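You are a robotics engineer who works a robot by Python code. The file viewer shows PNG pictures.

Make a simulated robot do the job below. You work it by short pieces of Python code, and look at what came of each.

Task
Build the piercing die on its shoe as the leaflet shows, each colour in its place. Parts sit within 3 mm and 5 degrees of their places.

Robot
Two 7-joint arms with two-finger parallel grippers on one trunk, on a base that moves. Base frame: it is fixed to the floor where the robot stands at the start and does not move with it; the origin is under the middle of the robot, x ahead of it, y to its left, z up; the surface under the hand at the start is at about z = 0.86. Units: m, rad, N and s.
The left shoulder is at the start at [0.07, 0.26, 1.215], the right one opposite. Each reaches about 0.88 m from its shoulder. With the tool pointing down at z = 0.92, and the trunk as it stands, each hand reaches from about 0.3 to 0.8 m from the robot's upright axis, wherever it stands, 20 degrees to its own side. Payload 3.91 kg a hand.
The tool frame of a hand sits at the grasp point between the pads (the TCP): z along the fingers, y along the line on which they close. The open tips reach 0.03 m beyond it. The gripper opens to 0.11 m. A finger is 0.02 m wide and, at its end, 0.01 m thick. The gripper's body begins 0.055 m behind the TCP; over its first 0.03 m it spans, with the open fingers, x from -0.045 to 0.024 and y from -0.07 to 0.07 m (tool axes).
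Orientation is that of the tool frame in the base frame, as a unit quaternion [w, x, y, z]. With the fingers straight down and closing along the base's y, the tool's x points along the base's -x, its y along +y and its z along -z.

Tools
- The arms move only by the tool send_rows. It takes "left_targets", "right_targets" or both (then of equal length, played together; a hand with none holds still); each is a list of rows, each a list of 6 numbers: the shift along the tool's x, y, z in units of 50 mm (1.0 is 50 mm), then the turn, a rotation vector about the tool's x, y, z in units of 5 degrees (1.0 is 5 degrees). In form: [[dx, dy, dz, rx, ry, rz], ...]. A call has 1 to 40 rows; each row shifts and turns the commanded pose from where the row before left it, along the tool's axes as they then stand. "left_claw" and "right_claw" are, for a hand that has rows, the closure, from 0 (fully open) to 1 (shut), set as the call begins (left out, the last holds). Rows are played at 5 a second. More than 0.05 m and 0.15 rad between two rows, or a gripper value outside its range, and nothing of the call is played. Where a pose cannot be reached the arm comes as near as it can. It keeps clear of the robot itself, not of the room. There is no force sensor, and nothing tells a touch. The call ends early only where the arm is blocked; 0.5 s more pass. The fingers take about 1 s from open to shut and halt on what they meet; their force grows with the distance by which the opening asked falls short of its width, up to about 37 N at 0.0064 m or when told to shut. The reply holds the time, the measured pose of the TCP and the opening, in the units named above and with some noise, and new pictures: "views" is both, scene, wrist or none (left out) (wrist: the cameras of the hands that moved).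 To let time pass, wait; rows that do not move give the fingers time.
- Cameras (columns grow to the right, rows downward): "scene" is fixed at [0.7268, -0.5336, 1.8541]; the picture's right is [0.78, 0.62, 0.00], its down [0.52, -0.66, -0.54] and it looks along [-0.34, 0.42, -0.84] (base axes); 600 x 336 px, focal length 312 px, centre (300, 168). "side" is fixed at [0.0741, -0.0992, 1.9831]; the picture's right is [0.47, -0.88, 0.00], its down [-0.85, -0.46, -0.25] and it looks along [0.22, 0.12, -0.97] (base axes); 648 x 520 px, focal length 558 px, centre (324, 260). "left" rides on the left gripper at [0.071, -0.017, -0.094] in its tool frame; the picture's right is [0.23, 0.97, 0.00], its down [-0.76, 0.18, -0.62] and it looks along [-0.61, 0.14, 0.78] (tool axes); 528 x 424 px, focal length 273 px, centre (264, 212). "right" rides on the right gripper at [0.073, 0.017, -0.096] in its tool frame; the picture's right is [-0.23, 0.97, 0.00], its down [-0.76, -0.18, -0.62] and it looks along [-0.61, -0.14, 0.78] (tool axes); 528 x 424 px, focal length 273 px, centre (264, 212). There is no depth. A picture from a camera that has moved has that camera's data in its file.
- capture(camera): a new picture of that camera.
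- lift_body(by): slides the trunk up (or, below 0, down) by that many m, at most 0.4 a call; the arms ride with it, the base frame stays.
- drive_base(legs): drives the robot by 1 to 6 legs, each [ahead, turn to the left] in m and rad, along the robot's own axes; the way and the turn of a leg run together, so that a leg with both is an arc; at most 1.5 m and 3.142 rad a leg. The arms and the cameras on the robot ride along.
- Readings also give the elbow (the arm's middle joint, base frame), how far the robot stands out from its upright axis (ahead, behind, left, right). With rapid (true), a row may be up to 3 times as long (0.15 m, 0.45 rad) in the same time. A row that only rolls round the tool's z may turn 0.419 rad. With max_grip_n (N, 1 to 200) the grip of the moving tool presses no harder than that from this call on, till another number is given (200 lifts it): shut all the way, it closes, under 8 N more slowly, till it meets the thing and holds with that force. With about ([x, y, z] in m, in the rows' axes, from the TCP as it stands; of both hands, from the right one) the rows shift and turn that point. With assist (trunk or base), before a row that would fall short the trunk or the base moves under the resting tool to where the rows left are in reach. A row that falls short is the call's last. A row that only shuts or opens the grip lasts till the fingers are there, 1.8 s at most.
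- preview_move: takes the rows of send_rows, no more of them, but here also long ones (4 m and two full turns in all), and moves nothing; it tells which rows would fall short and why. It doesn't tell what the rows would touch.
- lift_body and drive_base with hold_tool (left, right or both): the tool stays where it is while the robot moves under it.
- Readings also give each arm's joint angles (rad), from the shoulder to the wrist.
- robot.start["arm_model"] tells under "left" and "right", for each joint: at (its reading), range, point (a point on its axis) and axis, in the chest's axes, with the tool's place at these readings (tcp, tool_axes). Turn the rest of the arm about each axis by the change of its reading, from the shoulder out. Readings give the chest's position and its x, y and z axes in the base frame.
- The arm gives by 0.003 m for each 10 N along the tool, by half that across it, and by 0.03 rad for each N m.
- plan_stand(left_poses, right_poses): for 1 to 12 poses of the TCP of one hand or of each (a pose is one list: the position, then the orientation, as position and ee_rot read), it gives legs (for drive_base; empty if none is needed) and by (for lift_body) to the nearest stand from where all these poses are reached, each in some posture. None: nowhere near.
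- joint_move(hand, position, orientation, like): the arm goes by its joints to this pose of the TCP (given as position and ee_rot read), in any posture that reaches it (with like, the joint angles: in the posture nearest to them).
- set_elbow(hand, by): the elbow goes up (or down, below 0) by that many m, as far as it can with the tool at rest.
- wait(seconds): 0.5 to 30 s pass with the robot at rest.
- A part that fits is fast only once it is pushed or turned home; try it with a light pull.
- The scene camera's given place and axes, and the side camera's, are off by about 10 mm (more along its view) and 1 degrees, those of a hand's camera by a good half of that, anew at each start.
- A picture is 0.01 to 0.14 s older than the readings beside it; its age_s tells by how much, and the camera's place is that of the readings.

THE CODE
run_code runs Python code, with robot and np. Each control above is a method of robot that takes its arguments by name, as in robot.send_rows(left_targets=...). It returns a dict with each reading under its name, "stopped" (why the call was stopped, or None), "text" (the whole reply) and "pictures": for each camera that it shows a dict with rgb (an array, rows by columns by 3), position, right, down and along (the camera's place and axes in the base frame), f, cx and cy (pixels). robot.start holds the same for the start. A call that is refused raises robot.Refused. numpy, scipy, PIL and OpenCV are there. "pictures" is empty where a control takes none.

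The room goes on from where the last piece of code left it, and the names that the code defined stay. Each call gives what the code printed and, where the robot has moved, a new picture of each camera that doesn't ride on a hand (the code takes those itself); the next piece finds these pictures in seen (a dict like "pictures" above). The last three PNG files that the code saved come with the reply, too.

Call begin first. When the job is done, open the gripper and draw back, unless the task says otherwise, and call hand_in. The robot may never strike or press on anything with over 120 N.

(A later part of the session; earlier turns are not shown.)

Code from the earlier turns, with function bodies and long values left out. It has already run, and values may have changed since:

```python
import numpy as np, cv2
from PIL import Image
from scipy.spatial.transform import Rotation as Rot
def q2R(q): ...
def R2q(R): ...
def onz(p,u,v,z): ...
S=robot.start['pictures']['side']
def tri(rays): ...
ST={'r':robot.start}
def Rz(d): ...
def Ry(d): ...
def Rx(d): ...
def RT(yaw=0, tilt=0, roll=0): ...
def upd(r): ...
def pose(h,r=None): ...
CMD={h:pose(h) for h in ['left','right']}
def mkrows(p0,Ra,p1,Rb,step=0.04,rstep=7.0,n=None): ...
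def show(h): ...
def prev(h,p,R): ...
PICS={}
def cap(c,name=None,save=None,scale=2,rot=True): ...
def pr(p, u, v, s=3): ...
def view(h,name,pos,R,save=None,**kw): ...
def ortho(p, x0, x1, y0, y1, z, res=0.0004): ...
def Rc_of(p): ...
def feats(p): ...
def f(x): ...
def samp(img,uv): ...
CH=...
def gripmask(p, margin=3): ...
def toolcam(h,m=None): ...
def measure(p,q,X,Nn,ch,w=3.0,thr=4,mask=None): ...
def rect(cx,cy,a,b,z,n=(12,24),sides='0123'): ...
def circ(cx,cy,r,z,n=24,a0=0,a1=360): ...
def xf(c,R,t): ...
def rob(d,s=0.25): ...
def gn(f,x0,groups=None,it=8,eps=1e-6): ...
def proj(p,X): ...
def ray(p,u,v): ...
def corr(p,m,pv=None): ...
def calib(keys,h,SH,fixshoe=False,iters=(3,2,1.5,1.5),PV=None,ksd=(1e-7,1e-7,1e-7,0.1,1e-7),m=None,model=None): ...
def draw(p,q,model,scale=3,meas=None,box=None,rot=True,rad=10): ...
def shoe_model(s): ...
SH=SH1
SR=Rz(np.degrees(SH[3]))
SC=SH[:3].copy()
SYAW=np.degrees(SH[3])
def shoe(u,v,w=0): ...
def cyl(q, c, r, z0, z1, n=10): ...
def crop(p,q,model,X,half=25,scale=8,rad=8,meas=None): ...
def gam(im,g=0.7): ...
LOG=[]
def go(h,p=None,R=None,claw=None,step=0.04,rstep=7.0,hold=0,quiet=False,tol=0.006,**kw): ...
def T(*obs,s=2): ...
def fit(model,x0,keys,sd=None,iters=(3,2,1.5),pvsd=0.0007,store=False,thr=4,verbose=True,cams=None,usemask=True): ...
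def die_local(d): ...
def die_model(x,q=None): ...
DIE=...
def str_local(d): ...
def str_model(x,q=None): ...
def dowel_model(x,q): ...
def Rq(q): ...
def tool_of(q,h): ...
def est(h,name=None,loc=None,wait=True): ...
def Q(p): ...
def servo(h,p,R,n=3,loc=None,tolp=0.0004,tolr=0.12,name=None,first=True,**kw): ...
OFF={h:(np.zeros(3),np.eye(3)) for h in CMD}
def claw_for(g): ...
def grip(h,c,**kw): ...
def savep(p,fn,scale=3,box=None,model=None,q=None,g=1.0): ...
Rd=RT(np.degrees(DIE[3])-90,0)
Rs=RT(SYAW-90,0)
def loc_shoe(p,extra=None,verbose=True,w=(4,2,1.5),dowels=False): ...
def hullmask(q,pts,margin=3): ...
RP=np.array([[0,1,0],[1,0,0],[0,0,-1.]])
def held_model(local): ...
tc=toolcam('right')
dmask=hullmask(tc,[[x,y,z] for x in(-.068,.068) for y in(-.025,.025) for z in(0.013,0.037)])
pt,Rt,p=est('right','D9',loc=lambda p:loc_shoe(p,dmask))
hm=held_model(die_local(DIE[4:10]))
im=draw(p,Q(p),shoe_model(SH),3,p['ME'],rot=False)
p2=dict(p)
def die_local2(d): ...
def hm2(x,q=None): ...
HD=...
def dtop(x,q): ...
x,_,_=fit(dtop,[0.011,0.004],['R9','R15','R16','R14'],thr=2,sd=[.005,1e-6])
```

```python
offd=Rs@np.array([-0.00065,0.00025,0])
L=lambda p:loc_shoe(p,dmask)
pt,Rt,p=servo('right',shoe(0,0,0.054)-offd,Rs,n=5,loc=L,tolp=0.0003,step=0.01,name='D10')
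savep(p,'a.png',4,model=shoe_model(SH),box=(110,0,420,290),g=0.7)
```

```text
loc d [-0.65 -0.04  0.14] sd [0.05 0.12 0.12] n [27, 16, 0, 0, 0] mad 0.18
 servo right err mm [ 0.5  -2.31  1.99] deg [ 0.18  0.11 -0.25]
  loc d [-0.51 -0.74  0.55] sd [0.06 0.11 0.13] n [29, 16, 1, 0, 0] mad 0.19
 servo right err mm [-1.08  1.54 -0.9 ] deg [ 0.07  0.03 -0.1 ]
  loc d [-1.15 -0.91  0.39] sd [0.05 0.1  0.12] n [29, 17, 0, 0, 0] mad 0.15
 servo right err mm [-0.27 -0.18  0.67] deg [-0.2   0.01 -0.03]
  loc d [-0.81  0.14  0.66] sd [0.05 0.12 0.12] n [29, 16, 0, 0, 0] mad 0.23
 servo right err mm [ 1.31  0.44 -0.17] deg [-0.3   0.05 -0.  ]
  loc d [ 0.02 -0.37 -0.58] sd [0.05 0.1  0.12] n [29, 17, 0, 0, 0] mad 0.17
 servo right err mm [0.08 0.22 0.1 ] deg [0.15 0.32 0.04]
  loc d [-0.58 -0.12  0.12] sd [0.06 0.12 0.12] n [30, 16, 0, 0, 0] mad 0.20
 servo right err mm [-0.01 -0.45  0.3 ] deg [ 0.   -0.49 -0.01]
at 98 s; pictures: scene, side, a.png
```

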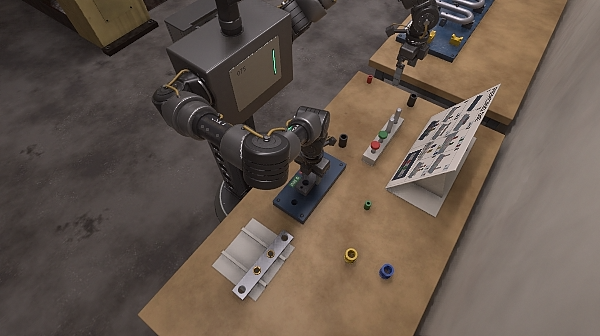

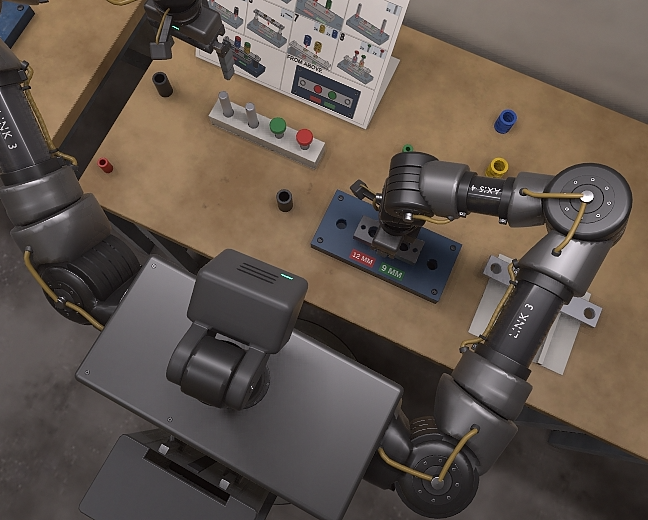

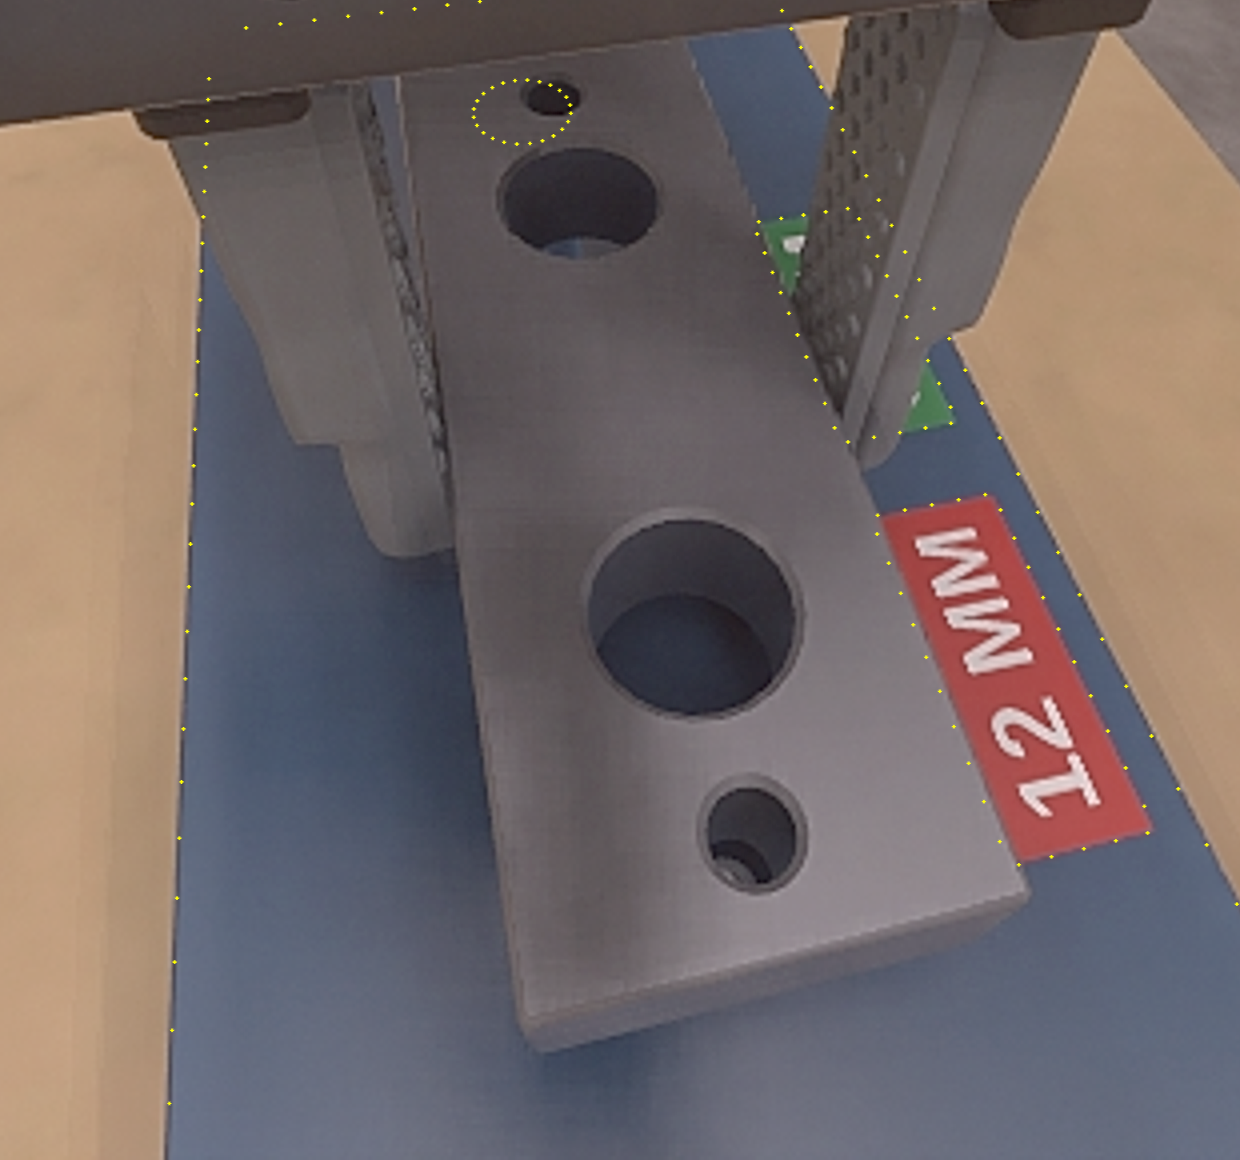

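```python
def stepdown(h,dz,tgt,loc,gain=0.5,name=None,step=0.003,R=None):
    pt0=ST.get('pt')
    e=(tgt-pt0)*gain if pt0 is not None else np.zeros(3); e[2]=0
    Rn=CMD[h][1]
    if R is not None and ST.get('Rt') is not None:
        Rn=Rot.from_rotvec(gain*Rot.from_matrix(R@ST['Rt'].T).as_rotvec()).as_matrix()@Rn
    go(h,CMD[h][0]+e+[0,0,-dz],Rn,step=step,quiet=True,tol=0.012)
    pt,Rt,p=est(h,name,loc); ST['pt']=pt; ST['Rt']=Rt
    print(' at',np.round((pt-tgt)*1000,2),'cmd-true',np.round((CMD[h][0]-pt)*1000,2),'rot',np.round(np.degrees(Rot.from_matrix(Rt@(CMD[h][1] if R is None else R).T).as_rotvec()),2),'gap',ST['r'][h+'_finger_gap'])
    return pt,Rt,p
ST['pt']=pt; ST['Rt']=Rt
Lq=lambda p:loc_shoe(p,dmask,verbose=False)
tgt=shoe(0,0,0.0341)-offd
for dz in [0.005,0.004,0.004]:
    pt,Rt,p=stepdown('right',dz,tgt,Lq,R=Rs)
    x,_,_=fit(hm2,HD,[p],sd=[.003]*3+[.001,.03,.005]+[1e-6]*3,pvsd=1e-6,cams=[tc],thr=2,verbose=False); print('   in hand',np.round(x[:3]*1000,2),np.round(np.degrees(x[3:6]),2))
savep(p,'a.png',4,box=(110,0,420,290),g=0.7)
```

```text
at [-0.5  -0.32 14.51] cmd-true [0.52 0.7  2.49] rot [-0.08  0.17 -0.02] gap 0.0476
   in hand [-0.69  0.18 14.1 ] [-0.01  0.36 -0.25]
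 at [ 0.08  0.12 10.47] cmd-true [0.19 0.42 2.54] rot [ 0.06  0.15 -0.  ] gap 0.0476
   in hand [-0.68  0.16 14.09] [-0.01  0.37 -0.22]
 at [0.53 0.21 7.41] cmd-true [-0.3   0.27  1.59] rot [-0.04  0.3  -0.12] gap 0.0476
   in hand [-0.7   0.15 14.1 ] [-0.01  0.36 -0.24]
at 102 s; pictures: scene, side, a.png
```

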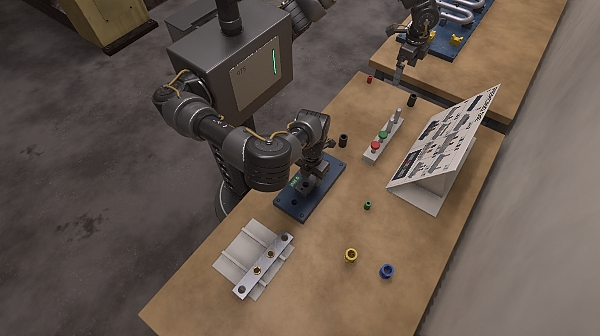

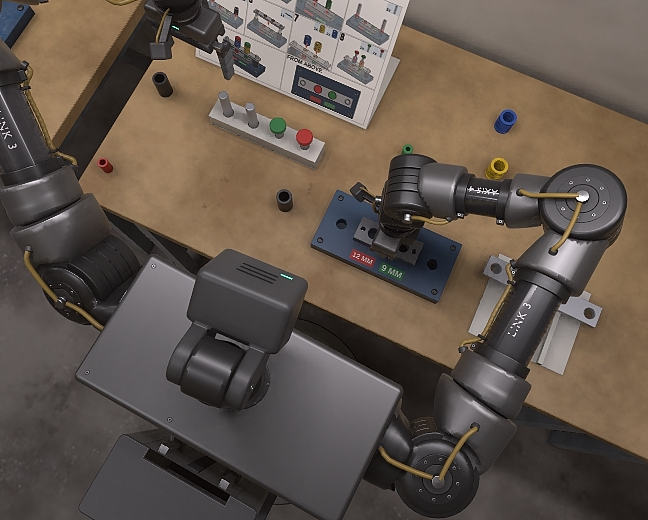

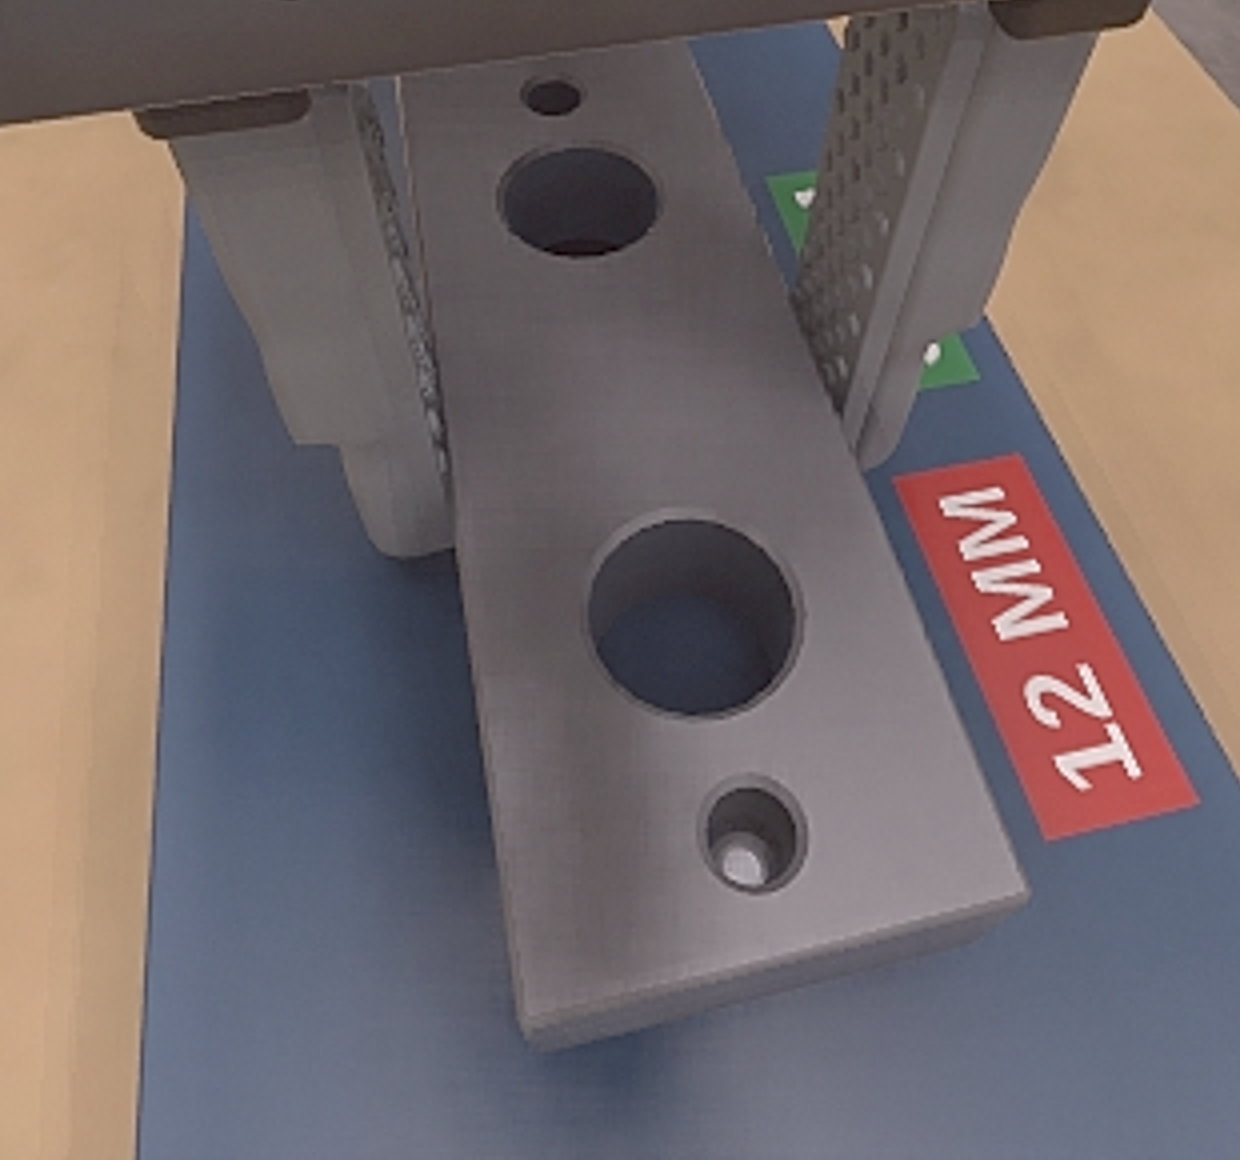

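```python
for dz in [0.004,0.004,0.002,0.002]:
    pt,Rt,p=stepdown('right',dz,tgt,Lq,R=Rs,gain=0.3)
    x,_,_=fit(hm2,HD,[p],sd=[.003]*3+[.001,.03,.005]+[1e-6]*3,pvsd=1e-6,cams=[tc],thr=2,verbose=False); print('   in hand',np.round(x[:3]*1000,2),np.round(np.degrees(x[3:6]),2))
savep(p,'a.png',4,box=(110,0,420,290),g=0.7)
```

```text
at [0.42 0.52 3.18] cmd-true [-0.35 -0.11  1.83] rot [-0.   -0.16  0.04] gap 0.0476
   in hand [-0.7   0.16 14.14] [-0.01  0.36 -0.19]
 at [0.49 0.46 2.15] cmd-true [-0.55 -0.2  -1.15] rot [-0.1   0.06 -0.15] gap 0.0476
   in hand [-0.64  0.24 14.04] [-0.01  0.33 -0.2 ]
 at [0.5  0.43 2.16] cmd-true [-0.7  -0.31 -3.16] rot [-0.02  0.04 -0.18] gap 0.0476
   in hand [-0.73  0.24 14.16] [-0.01  0.15 -0.22]
 at [0.46 0.34 2.03] cmd-true [-0.81 -0.35 -5.03] rot [ 0.21 -0.04 -0.15] gap 0.0476
   in hand [-0.62  0.18 13.98] [-0.01  0.27 -0.21]
at 106 s; pictures: scene, side, a.png
```

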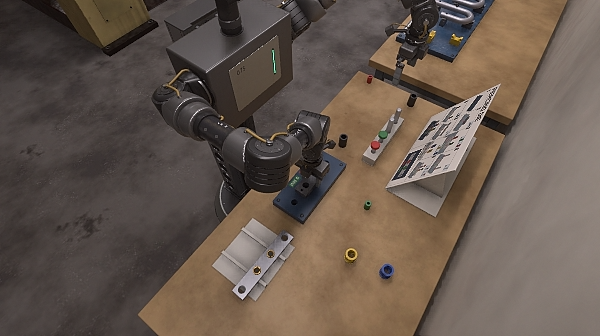

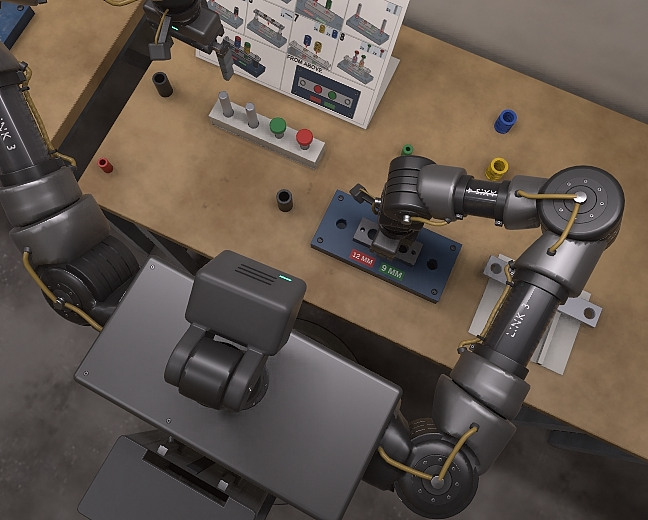

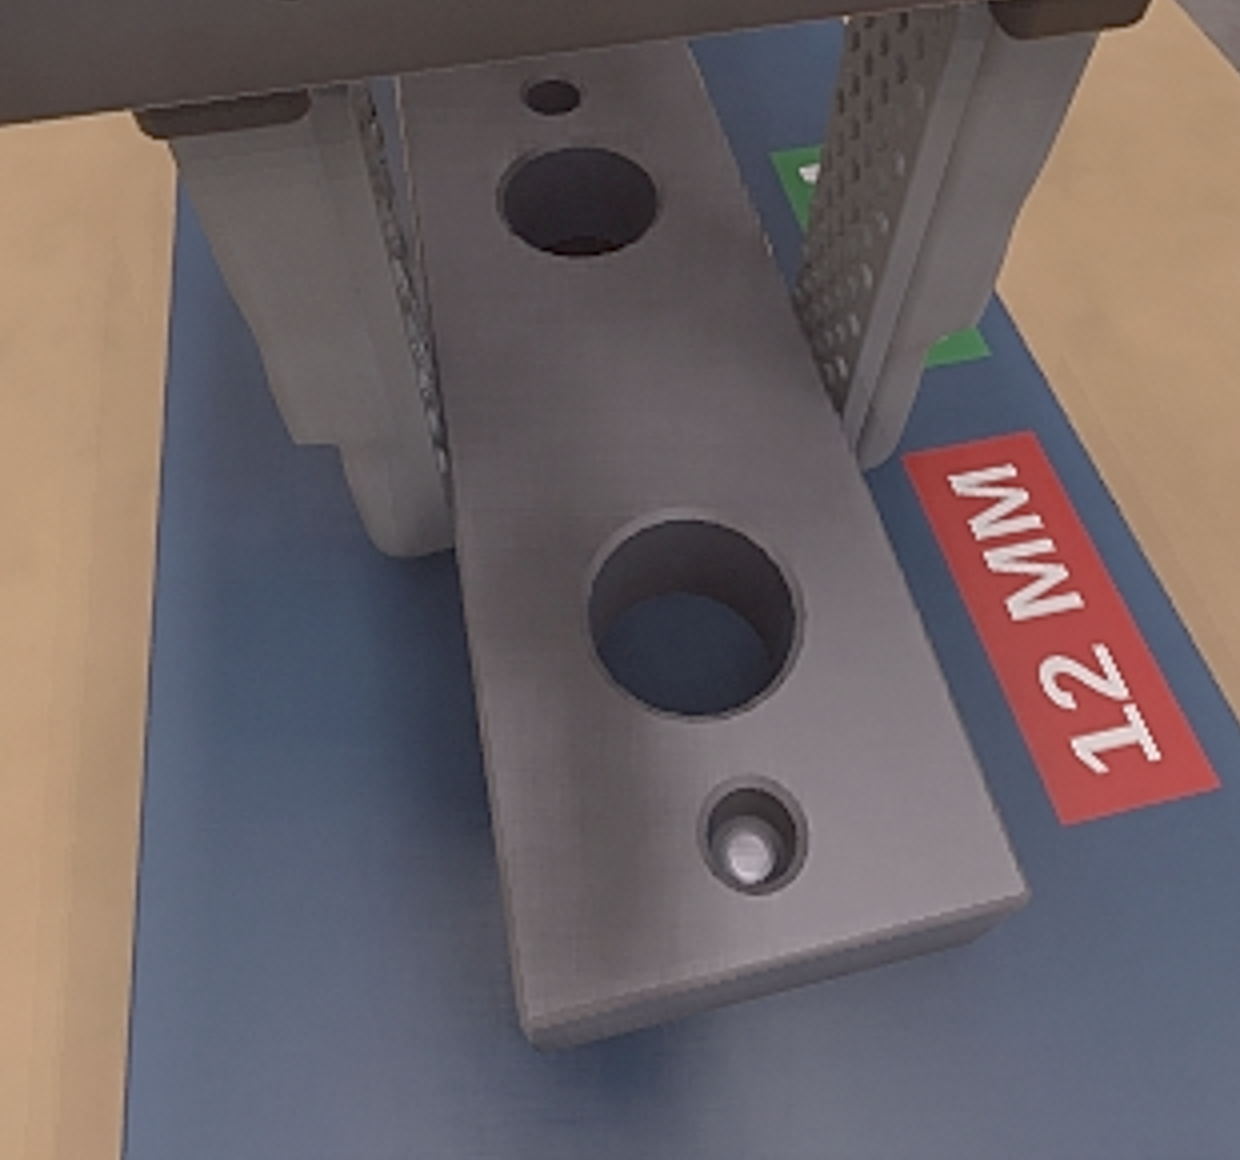

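```python
go('right',CMD['right'][0]+[0,0,0.0055],step=0.003,quiet=True)
grip('right',claw_for(0.07))
go('right',CMD['right'][0]+[0,0,0.06],step=0.02)
OFF['right']=(np.array([0,0,0.001]),np.eye(3))
go('right',shoe(0.06,0,0.10),RT(-177,0),claw=0.0)
go('right',shoe(0.09,0,0.08),RT(-177,25))
dm=lambda p:hullmask(Q(p),[shoe(u,v,w) for u in(-.025,.025) for v in(-.067,.067) for w in(0,0.023)])
pt,Rt,p=est('right','E1',loc=lambda p:loc_shoe(p,dm(p)))
def placed_die(x,q=None):
    return [(xf(c,Rz(SYAW+np.degrees(x[3])),shoe(*x[:3])),ch) for c,ch in die_local2(HD[6:9])]
x,qs,_=fit(placed_die,[0,0,0.022,0],['E1'],thr=2,pvsd=1e-6)
savep(p,'a.png',5,box=(130,60,430,260),g=0.7,model=placed_die(x)+[(xf(rect(0,0,0.024,0.065,0,(4,8)),SR,shoe(x[0],x[1],0)),0)])
```

```text
gap 0.0697
right pos [ 0.4072 -0.0704  0.9852] err mm [ 0.3  0.2 -0.4] rot err deg [-0.06  0.03 -0.52] gap 0.0697 t 110.2
right pos [ 0.4681 -0.0677  0.9886] err mm [ 0.6  0.2 -0.4] rot err deg [-0.1  -0.46 -0.59] gap 0.1097 t 113.2
right pos [ 0.4982 -0.0682  0.9685] err mm [ 0.8 -1.9 -0.5] rot err deg [-0.07 -0.04 -0.17] gap 0.1097 t 114.5
  loc d [ 0.72  0.   -0.37] sd [0.15 0.12 0.13] n [58, 0, 0, 8, 0] mad 0.15
fit [-1.24 -0.68 20.72  7.09] sd [0.42 0.1  0.24 3.54] mad 0.56 n 105
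at 115 s; pictures: scene, side, a.png
```

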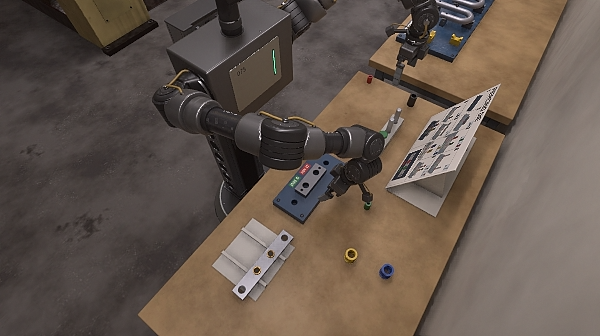

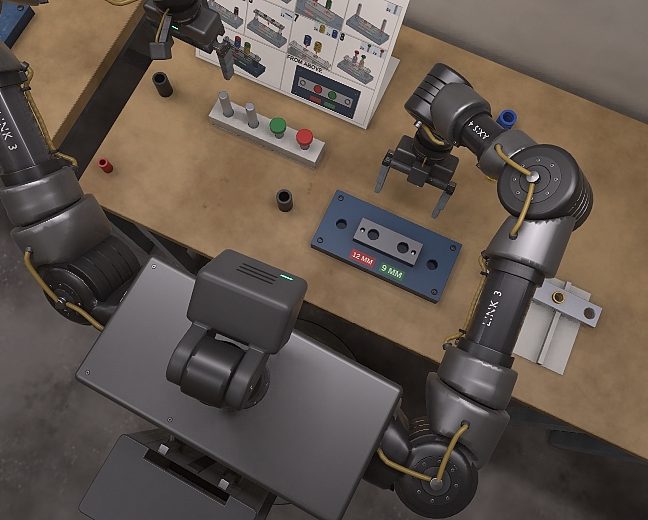

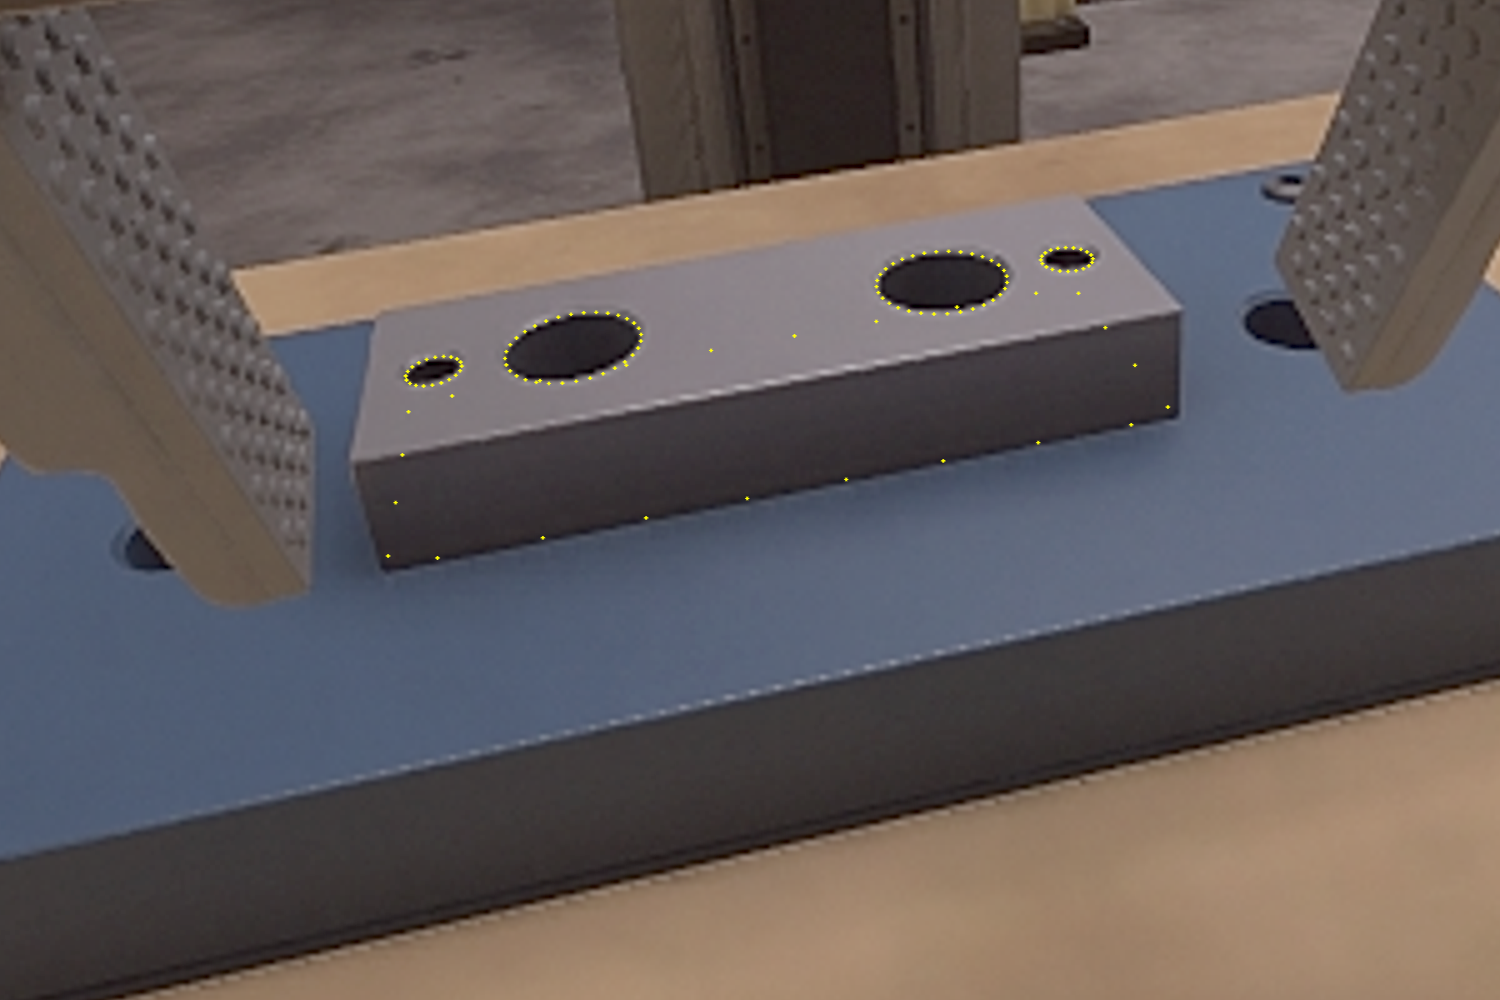

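```python
go('right',shoe(0.02,0,0.12),RT(-177,0))
pt,Rt,p=est('right','E2',loc=lambda p:loc_shoe(p,dm(p)))
go('right',shoe(0.0,0,0.12),RT(-87,0))
pt,Rt,p=est('right','E3',loc=lambda p:loc_shoe(p,dm(p)))
go('right',shoe(-0.02,0,0.12),RT(-10,0))
pt,Rt,p=est('right','E4',loc=lambda p:loc_shoe(p,dm(p)))
PD,qs,_=fit(placed_die,[0,0,0.022,0],['E2','E3','E4'],thr=2,pvsd=1e-4)
go('right',[0.58,-0.03,1.0],RT(-20,0)); est('right','G1')
go('right',[0.61,-0.05,1.0],RT(-90,0)); est('right','G2')
go('right',[0.68,-0.17,1.02],RT(-90,0)); est('right','G3')
go('right',[0.68,-0.17,1.02],RT(-30,0)); est('right','G4')
print(ST['r']['right_joint angles'])
savep(PICS['G1'],'a.png',2,box=(0,0,528,300));savep(PICS['G2'],'b.png',2,box=(0,0,528,300))
Image.fromarray(np.vstack([draw(PICS[k],Q(k),[],2,box=(0,0,528,300)) for k in['G3','G4']])).save('c.png')
```

```text
right pos [ 0.4289 -0.0697  1.0089] err mm [ 1.4  0.4 -0.1] rot err deg [-0.22 -0.24 -0.36] gap 0.1097 t 116.4
  loc d [-0.87  0.82  0.01] sd [0.05 0.06 0.1 ] n [87, 16, 16, 23, 24] mad 0.11
right pos [ 0.4073 -0.0705  1.0074] err mm [-0.2  0.7 -1.6] rot err deg [-0.15 -0.49 -0.  ] gap 0.1097 t 119.8
  loc d [-0.64 -0.72  0.12] sd [0.05 0.1  0.14] n [74, 30, 30, 0, 10] mad 0.15
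right pos [ 0.3889 -0.072   1.0088] err mm [ 1.3  0.3 -0.2] rot err deg [-0.26 -0.32 -0.44] gap 0.1097 t 123.0
  loc d [-0.26 -0.39 -0.17] sd [0.05 0.06 0.11] n [76, 30, 30, 24, 18] mad 0.18
fit [ 0.08 -0.17 21.51  3.17] sd [0.07 0.07 0.14 0.99] mad 0.32 n 307
right pos [ 0.5789 -0.033   1.0008] err mm [-1.1 -3.   0.8] rot err deg [-0.04 -0.23 -0.39] gap 0.1097 t 125.2
right pos [ 0.6104 -0.0517  0.9978] err mm [ 0.4 -1.7 -2.2] rot err deg [-0.32 -0.   -0.49] gap 0.1097 t 128.1
right pos [ 0.6803 -0.1727  1.0171] err mm [ 0.3 -2.7 -2.9] rot err deg [-0.32 -0.   -0.32] gap 0.1097 t 129.9
right pos [ 0.6793 -0.1716  1.0194] err mm [-0.7 -1.6 -0.6] rot err deg [ 0.16 -0.28 -3.72] gap 0.1097 t 132.5
time: 132.5
left_position: [0.478, 0.3585, 1.1509]
left_ee_rot: [0.0, 0.0, 1.0, -0.003]
left_finger_gap: 0.11
left_joint angles: [2.452, 0.738, -2.248, 1.887, -1.36, 0.576, 2.562]
left_elbow: [0.2722, 0.4974, 1.4319]
right_position: [0.6793, -0.1716, 1.0194]
right_ee_rot: [0.002, 0.29, 0.957, 0.002]
right_finger_gap: 0.1097
right_joint angles: [1.972, 0.007, -2.546, 0.998, -0.873, 0.831, -3.026]
right_elbow: [0.4274, -0.2458, 1.337]
right hand out of reach, approached as far as the arm can: row 9 (row 9: joint 3, 7 at its end (1 is at the shoulder); short by 0.001 m and 0.052 rad)
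right joints allow a turn about the tool's z of: [6.283, 0.0]
trunk travel left (down, up): [-0.725, 0.215]
robot x, y, heading: [0.0021, -0.0009, -0.001]
stands out: [0.731, 0.284, 0.579, 0.328]
chest position: [-0.0006, 0.0021, 1.2125]
chest axes: [[1.0, 0.0, 0.0], [0.0, 1.0, 0.0], [0.0, 0.0, 1.0]]
Traceback (most recent call last):
  File "code28", line 12, in <module>
    go('right',[0.68,-0.17,1.02],RT(-30,0)); est('right','G4')
    ~~^^^^^^^^^^^^^^^^^^^^^^^^^^^^^^^^^^^^^
  File "code16", line 21, in go
    print(r['text']); CMD[h]=pose(h); raise RuntimeError('off target')
                                      ^^^^^^^^^^^^^^^^^^^^^^^^^^^^^^^^
RuntimeError: off target
at 133 s; pictures: scene, side
```

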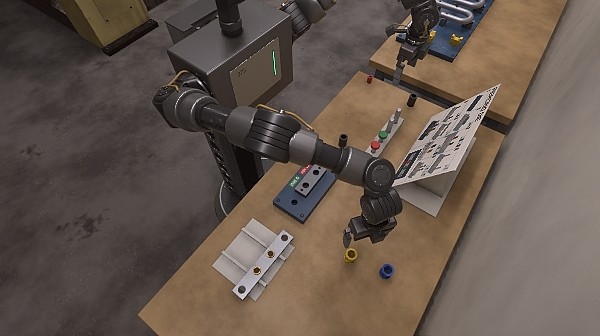

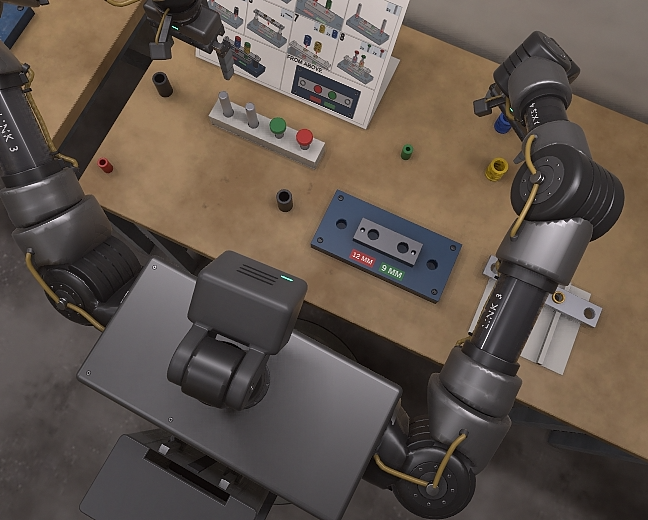

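```python
est('right','G4')
go('right',[0.66,-0.17,1.02],RT(-90,0))
savep(PICS['G1'],'a.png',2,box=(0,0,528,300));savep(PICS['G2'],'b.png',2,box=(0,0,528,300))
Image.fromarray(np.vstack([draw(PICS[k],Q(k),[],2,box=(0,0,528,300)) for k in['G3','G4']])).save('c.png')
```

```text
right pos [ 0.6599 -0.1704  1.0191] err mm [-0.1 -0.4 -0.9] rot err deg [-0.32 -0.16 -0.32] gap 0.1097 t 135.2
at 135 s; pictures: scene, side, a.png, b.png, c.png
```

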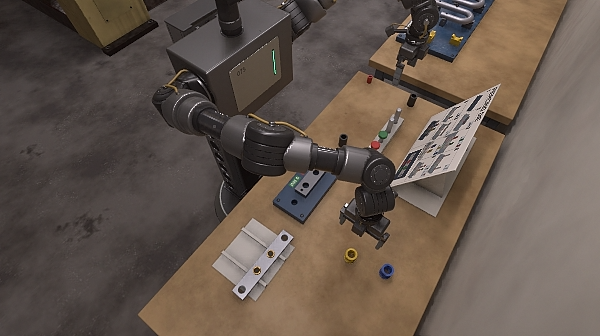

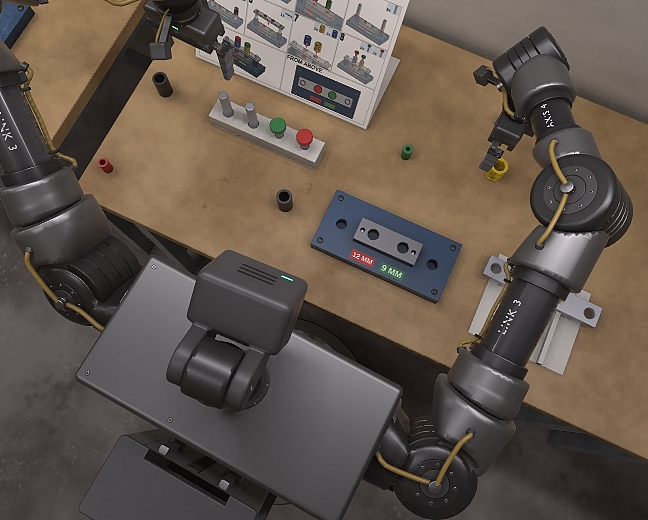

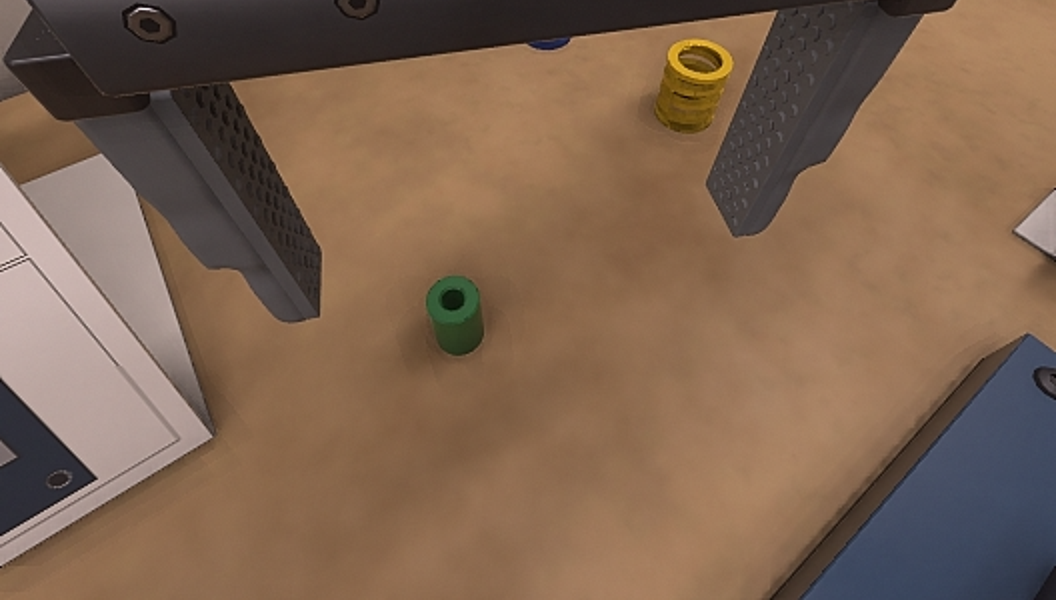

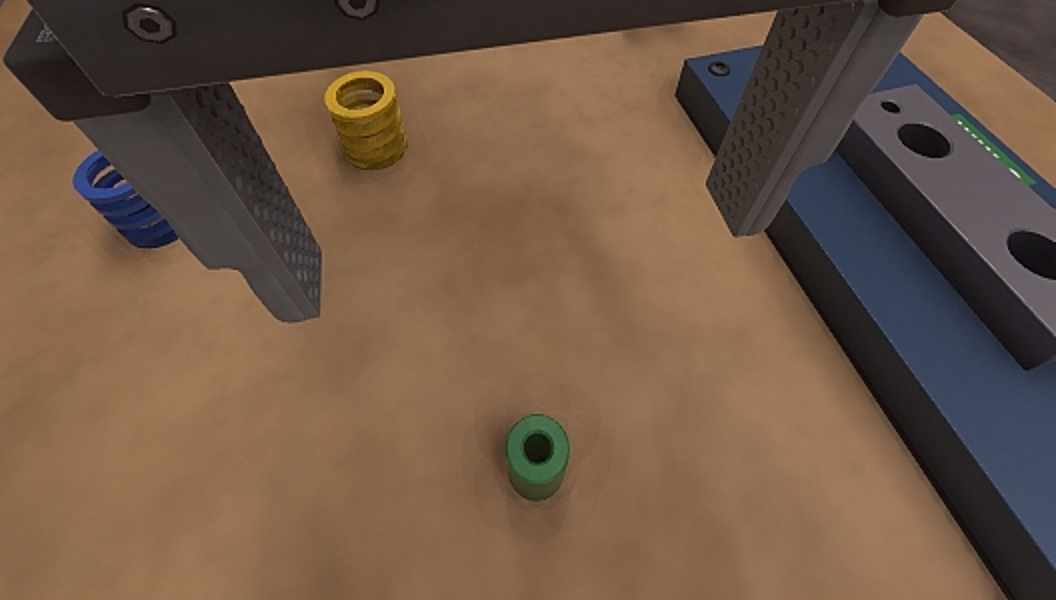

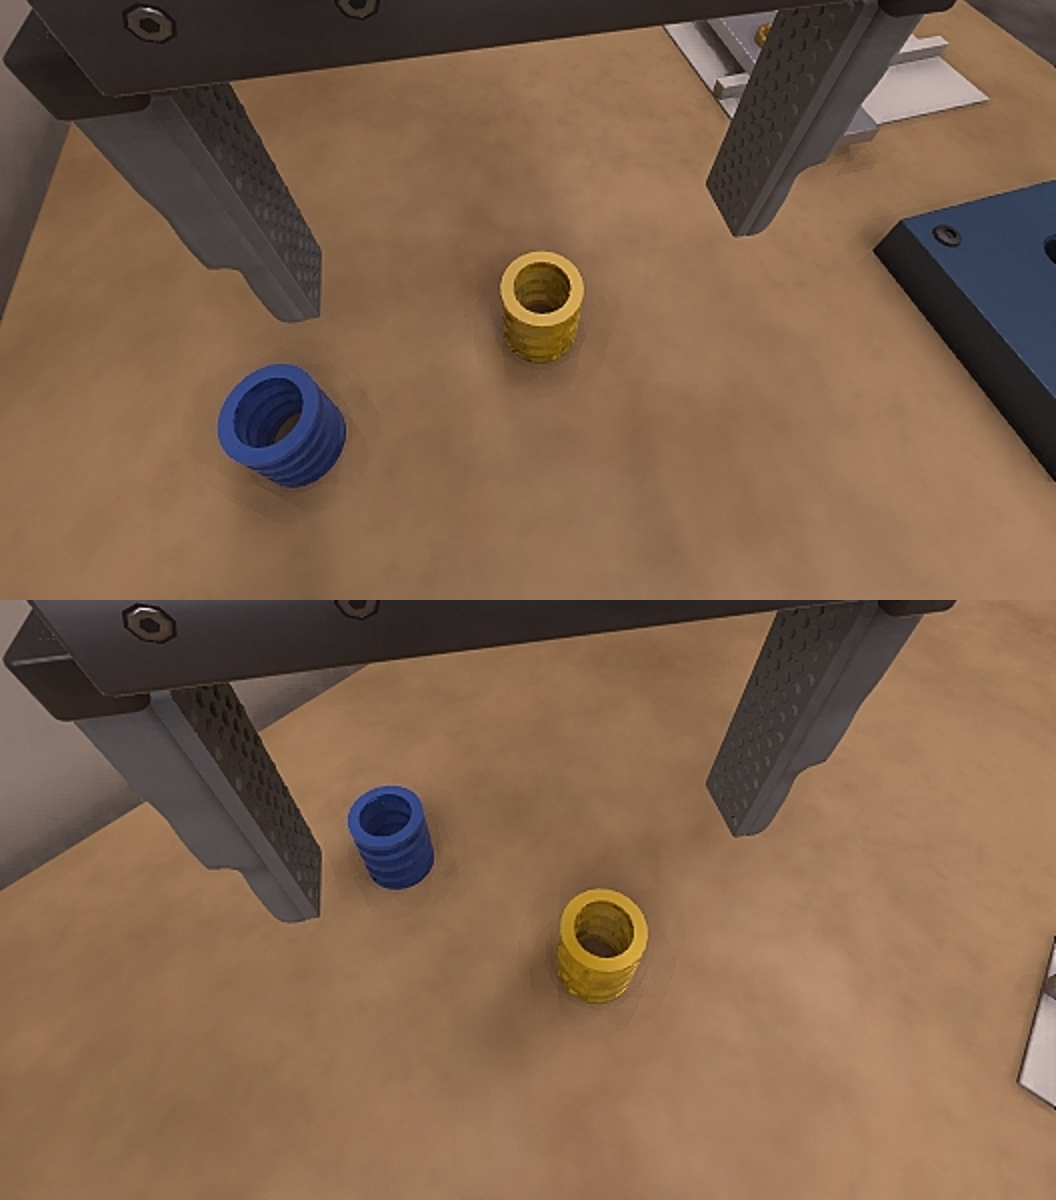

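```python
def T2(*obs): # coords from 2x crops with box (0,0,528,300)
    X,e=tri([ray(Q(k),528-u/2,300-v/2) for k,u,v in obs]); return X,np.round(np.array(e)*1000,1)
g0=T2(('G1',453,299),('G2',538,448)); y0=T2(('G1',699,61),('G2',360,94),('G3',542,288),('G4',604,330)); b0=T2(('G3',269,411),('G4',386,216))
print(g0,y0,b0)
def cyl_outline(q,c,r,z0,z1,ch,n=10,bottom=True):
    d=np.array(q['position'][:2])-c[:2]; a=np.degrees(np.arctan2(d[1],d[0])); b=np.degrees(np.arccos(min(r/np.linalg.norm(d),1)))
    L=[(circ(c[0],c[1],r,z1,18,a+b,a+360-b),ch),(cyl(q,c,r,z0+0.002,z1-0.002,n),ch)]
    if bottom: L.append((circ(c[0],c[1],r,z0,12,a-b,a+b),ch))
    return L
CH['yel']=lambda c:(c[...,0]+c[...,1]-2*c[...,2])/(c.sum(-1)+30)*200
def cm_(ch): return lambda x,q: cyl_outline(q,x[:2],x[3],x[4],x[2],ch)+[(circ(x[0],x[1],x[5],x[2],16),'dark')]
GB,qs,_=fit(cm_('grn2'),[*g0[0],0.011,0.86,0.005],['G1','G2','R0','R3','R7'])
YS,_,_=fit(cm_('yel'),[*y0[0],0.018,0.86,0.013],['G1','G2','G3','G4'])
BS,_,_=fit(cm_('blue'),[*b0[0],0.018,0.86,0.013],['G3','G4'])
Image.fromarray(gam(np.hstack([crop(PICS[k],Q(k),cm_('grn2')(GB,Q(k)),GB[:3]-[0,0,0.015],35,6) for k in['G1','G2']]+[crop(PICS[k],Q(k),cm_('grn2')(YS,Q(k)),YS[:3]-[0,0,0.015],35,6) for k in['G2']]))).save('a.png')
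```

```text
(array([ 0.6145, -0.0184,  0.8915]), array([0.3, 0.3])) (array([ 0.6672, -0.2036,  0.8989]), array([0.1, 0.3, 0.2, 0.3])) (array([ 0.7791, -0.1756,  0.8987]), array([0., 0.]))
fit [614.29 -17.84 892.13  10.46 861.04   4.75] sd [0.28 0.14 0.37 0.05 0.45 0.06] mad 0.34 n 294
fit [ 667.23 -203.81  900.05   18.8   859.23   12.4 ] sd [0.41 0.75 0.95 0.11 1.11 0.09] mad 0.42 n 247
fit [ 778.51 -175.    900.71   17.56  859.76   12.38] sd [1.67 1.1  3.   0.25 3.56 0.19] mad 0.11 n 134
at 135 s; pictures: a.png
```

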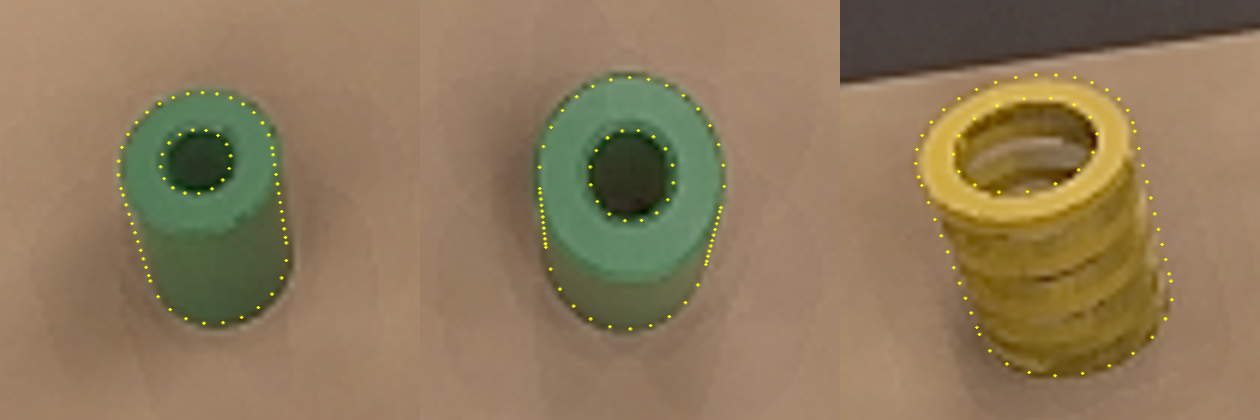

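```python
def hover_fit(h,model,X,name=None,sd=None,verbose=True):
    pt,Rt,p=est(h,name)
    x,_,_=fit(model,X,[p],sd=sd or [.003,.003,.001]+[1e-6]*(len(X)-3),pvsd=1e-6,verbose=False,iters=(4,2.5,1.5))
    rel=x[:3]-pt
    if verbose: print(' part - tcp (base)',np.round(rel*1000,2),'in tool',np.round(Rt.T@rel*1000,2),'rot err',np.round(np.degrees(Rot.from_matrix(Rt@CMD[h][1].T).as_rotvec()),2))
    return rel,pt,Rt,p,x
go('right',[GB[0],GB[1],0.96],Rs,claw=claw_for(0.05))
gm=cm_('grn2')
rel,pt,Rt,p,x=hover_fit('right',gm,GB)
go('right',CMD['right'][0]+[rel[0]*.6,rel[1]*.6,-0.03],step=0.01)
rel,pt,Rt,p,x=hover_fit('right',gm,GB)
go('right',CMD['right'][0]+[rel[0]*.6,rel[1]*.6,rel[2]+0.0215],step=0.006)
rel,pt,Rt,p,x=hover_fit('right',gm,GB)
savep(p,'a.png',5,box=(170,60,370,260),model=gm(x,Q(p)),g=0.8)
```

```text
right pos [ 0.6147 -0.0179  0.9581] err mm [ 0.4 -0.1 -1.9] rot err deg [-0.41  0.07 -0.12] gap 0.0497 t 136.9
 part - tcp (base) [  0.28   0.07 -64.72] in tool [ 0.62  0.23 64.71] rot err [-0.49 -0.08 -0.26]
right pos [ 0.6142 -0.0177  0.9285] err mm [-0.3  0.1 -1.5] rot err deg [-0.41  0.07 -0.12] gap 0.0497 t 138.7
 part - tcp (base) [  0.77  -0.16 -35.46] in tool [ 0.11  0.75 35.46] rot err [-0.49 -0.04 -0.18]
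right pos [ 0.6163 -0.0168  0.9151] err mm [ 1.4  1.1 -0.9] rot err deg [-0.41  0.07 -0.12] gap 0.0497 t 140.2
 part - tcp (base) [ -1.32  -0.09 -23.01] in tool [ 0.21 -1.34 23.01] rot err [-0.57 -0.07 -0.15]
at 141 s; pictures: scene, side, a.png
```

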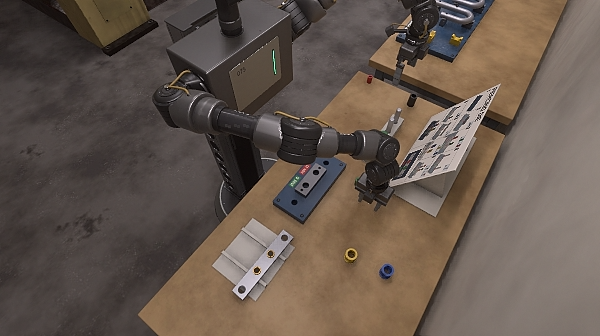

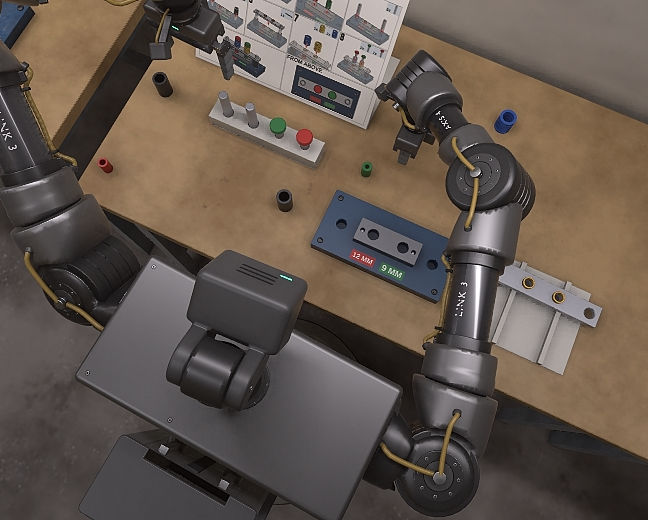

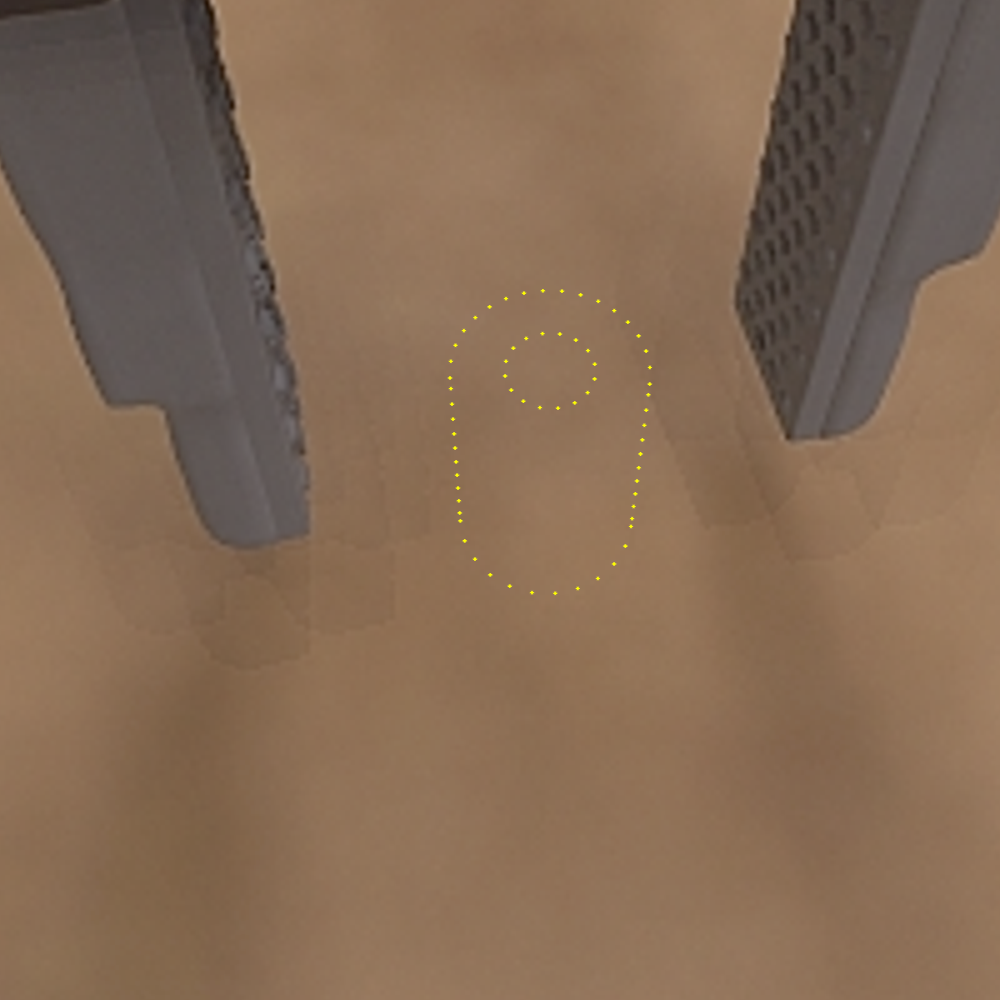

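```python
go('right',CMD['right'][0]+[0,0,0.085],step=0.02)
S2=seen['side']
print(onz(S2,367,168,0.89),onz(S,407.5,149,0.89))
print(LOG[-4][:700])
ps=cap('side'); 
Image.fromarray(np.hstack([np.array(Image.fromarray(x['rgb'][80:260,290:470]).resize((720,720),Image.BICUBIC)) for x in (S,ps)])).save('a.png')
```

```text
right pos [ 0.6154 -0.018   0.9993] err mm [ 0.5 -0.1 -1.7] rot err deg [-0.41  0.07 -0.12] gap 0.0497 t 142.3
[0.5432 0.0486 0.89  ] [ 0.6228 -0.0077  0.89  ]
time: 136.9
left_position: [0.4782, 0.3581, 1.1509]
left_ee_rot: [0.0, 0.0, 1.0, -0.002]
left_finger_gap: 0.11
left_joint angles: [2.445, 0.742, -2.248, 1.892, -1.354, 0.569, 2.567]
left_elbow: [0.2737, 0.4975, 1.43]
right_position: [0.6147, -0.0179, 0.9581]
right_ee_rot: [0.002, 0.688, 0.725, -0.003]
right_finger_gap: 0.0497
right_joint angles: [1.792, -0.162, -2.142, 0.99, -1.171, 0.504, -2.002]
right_elbow: [0.4332, -0.1726, 1.2816]
right joints allow a turn about the tool's z of: [5.236, -1.396]
trunk travel left (down, up): [-0.725, 0.215]
robot x, y, heading: [0.0021, -0.0009, -0.001]
stands out: [0.672, 0.284, 0.579, 0.326]
chest position: [-0.0001, -0.0007, 1.2165]
chest axes: [[1.0,
at 142 s; pictures: scene, side, a.png
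```

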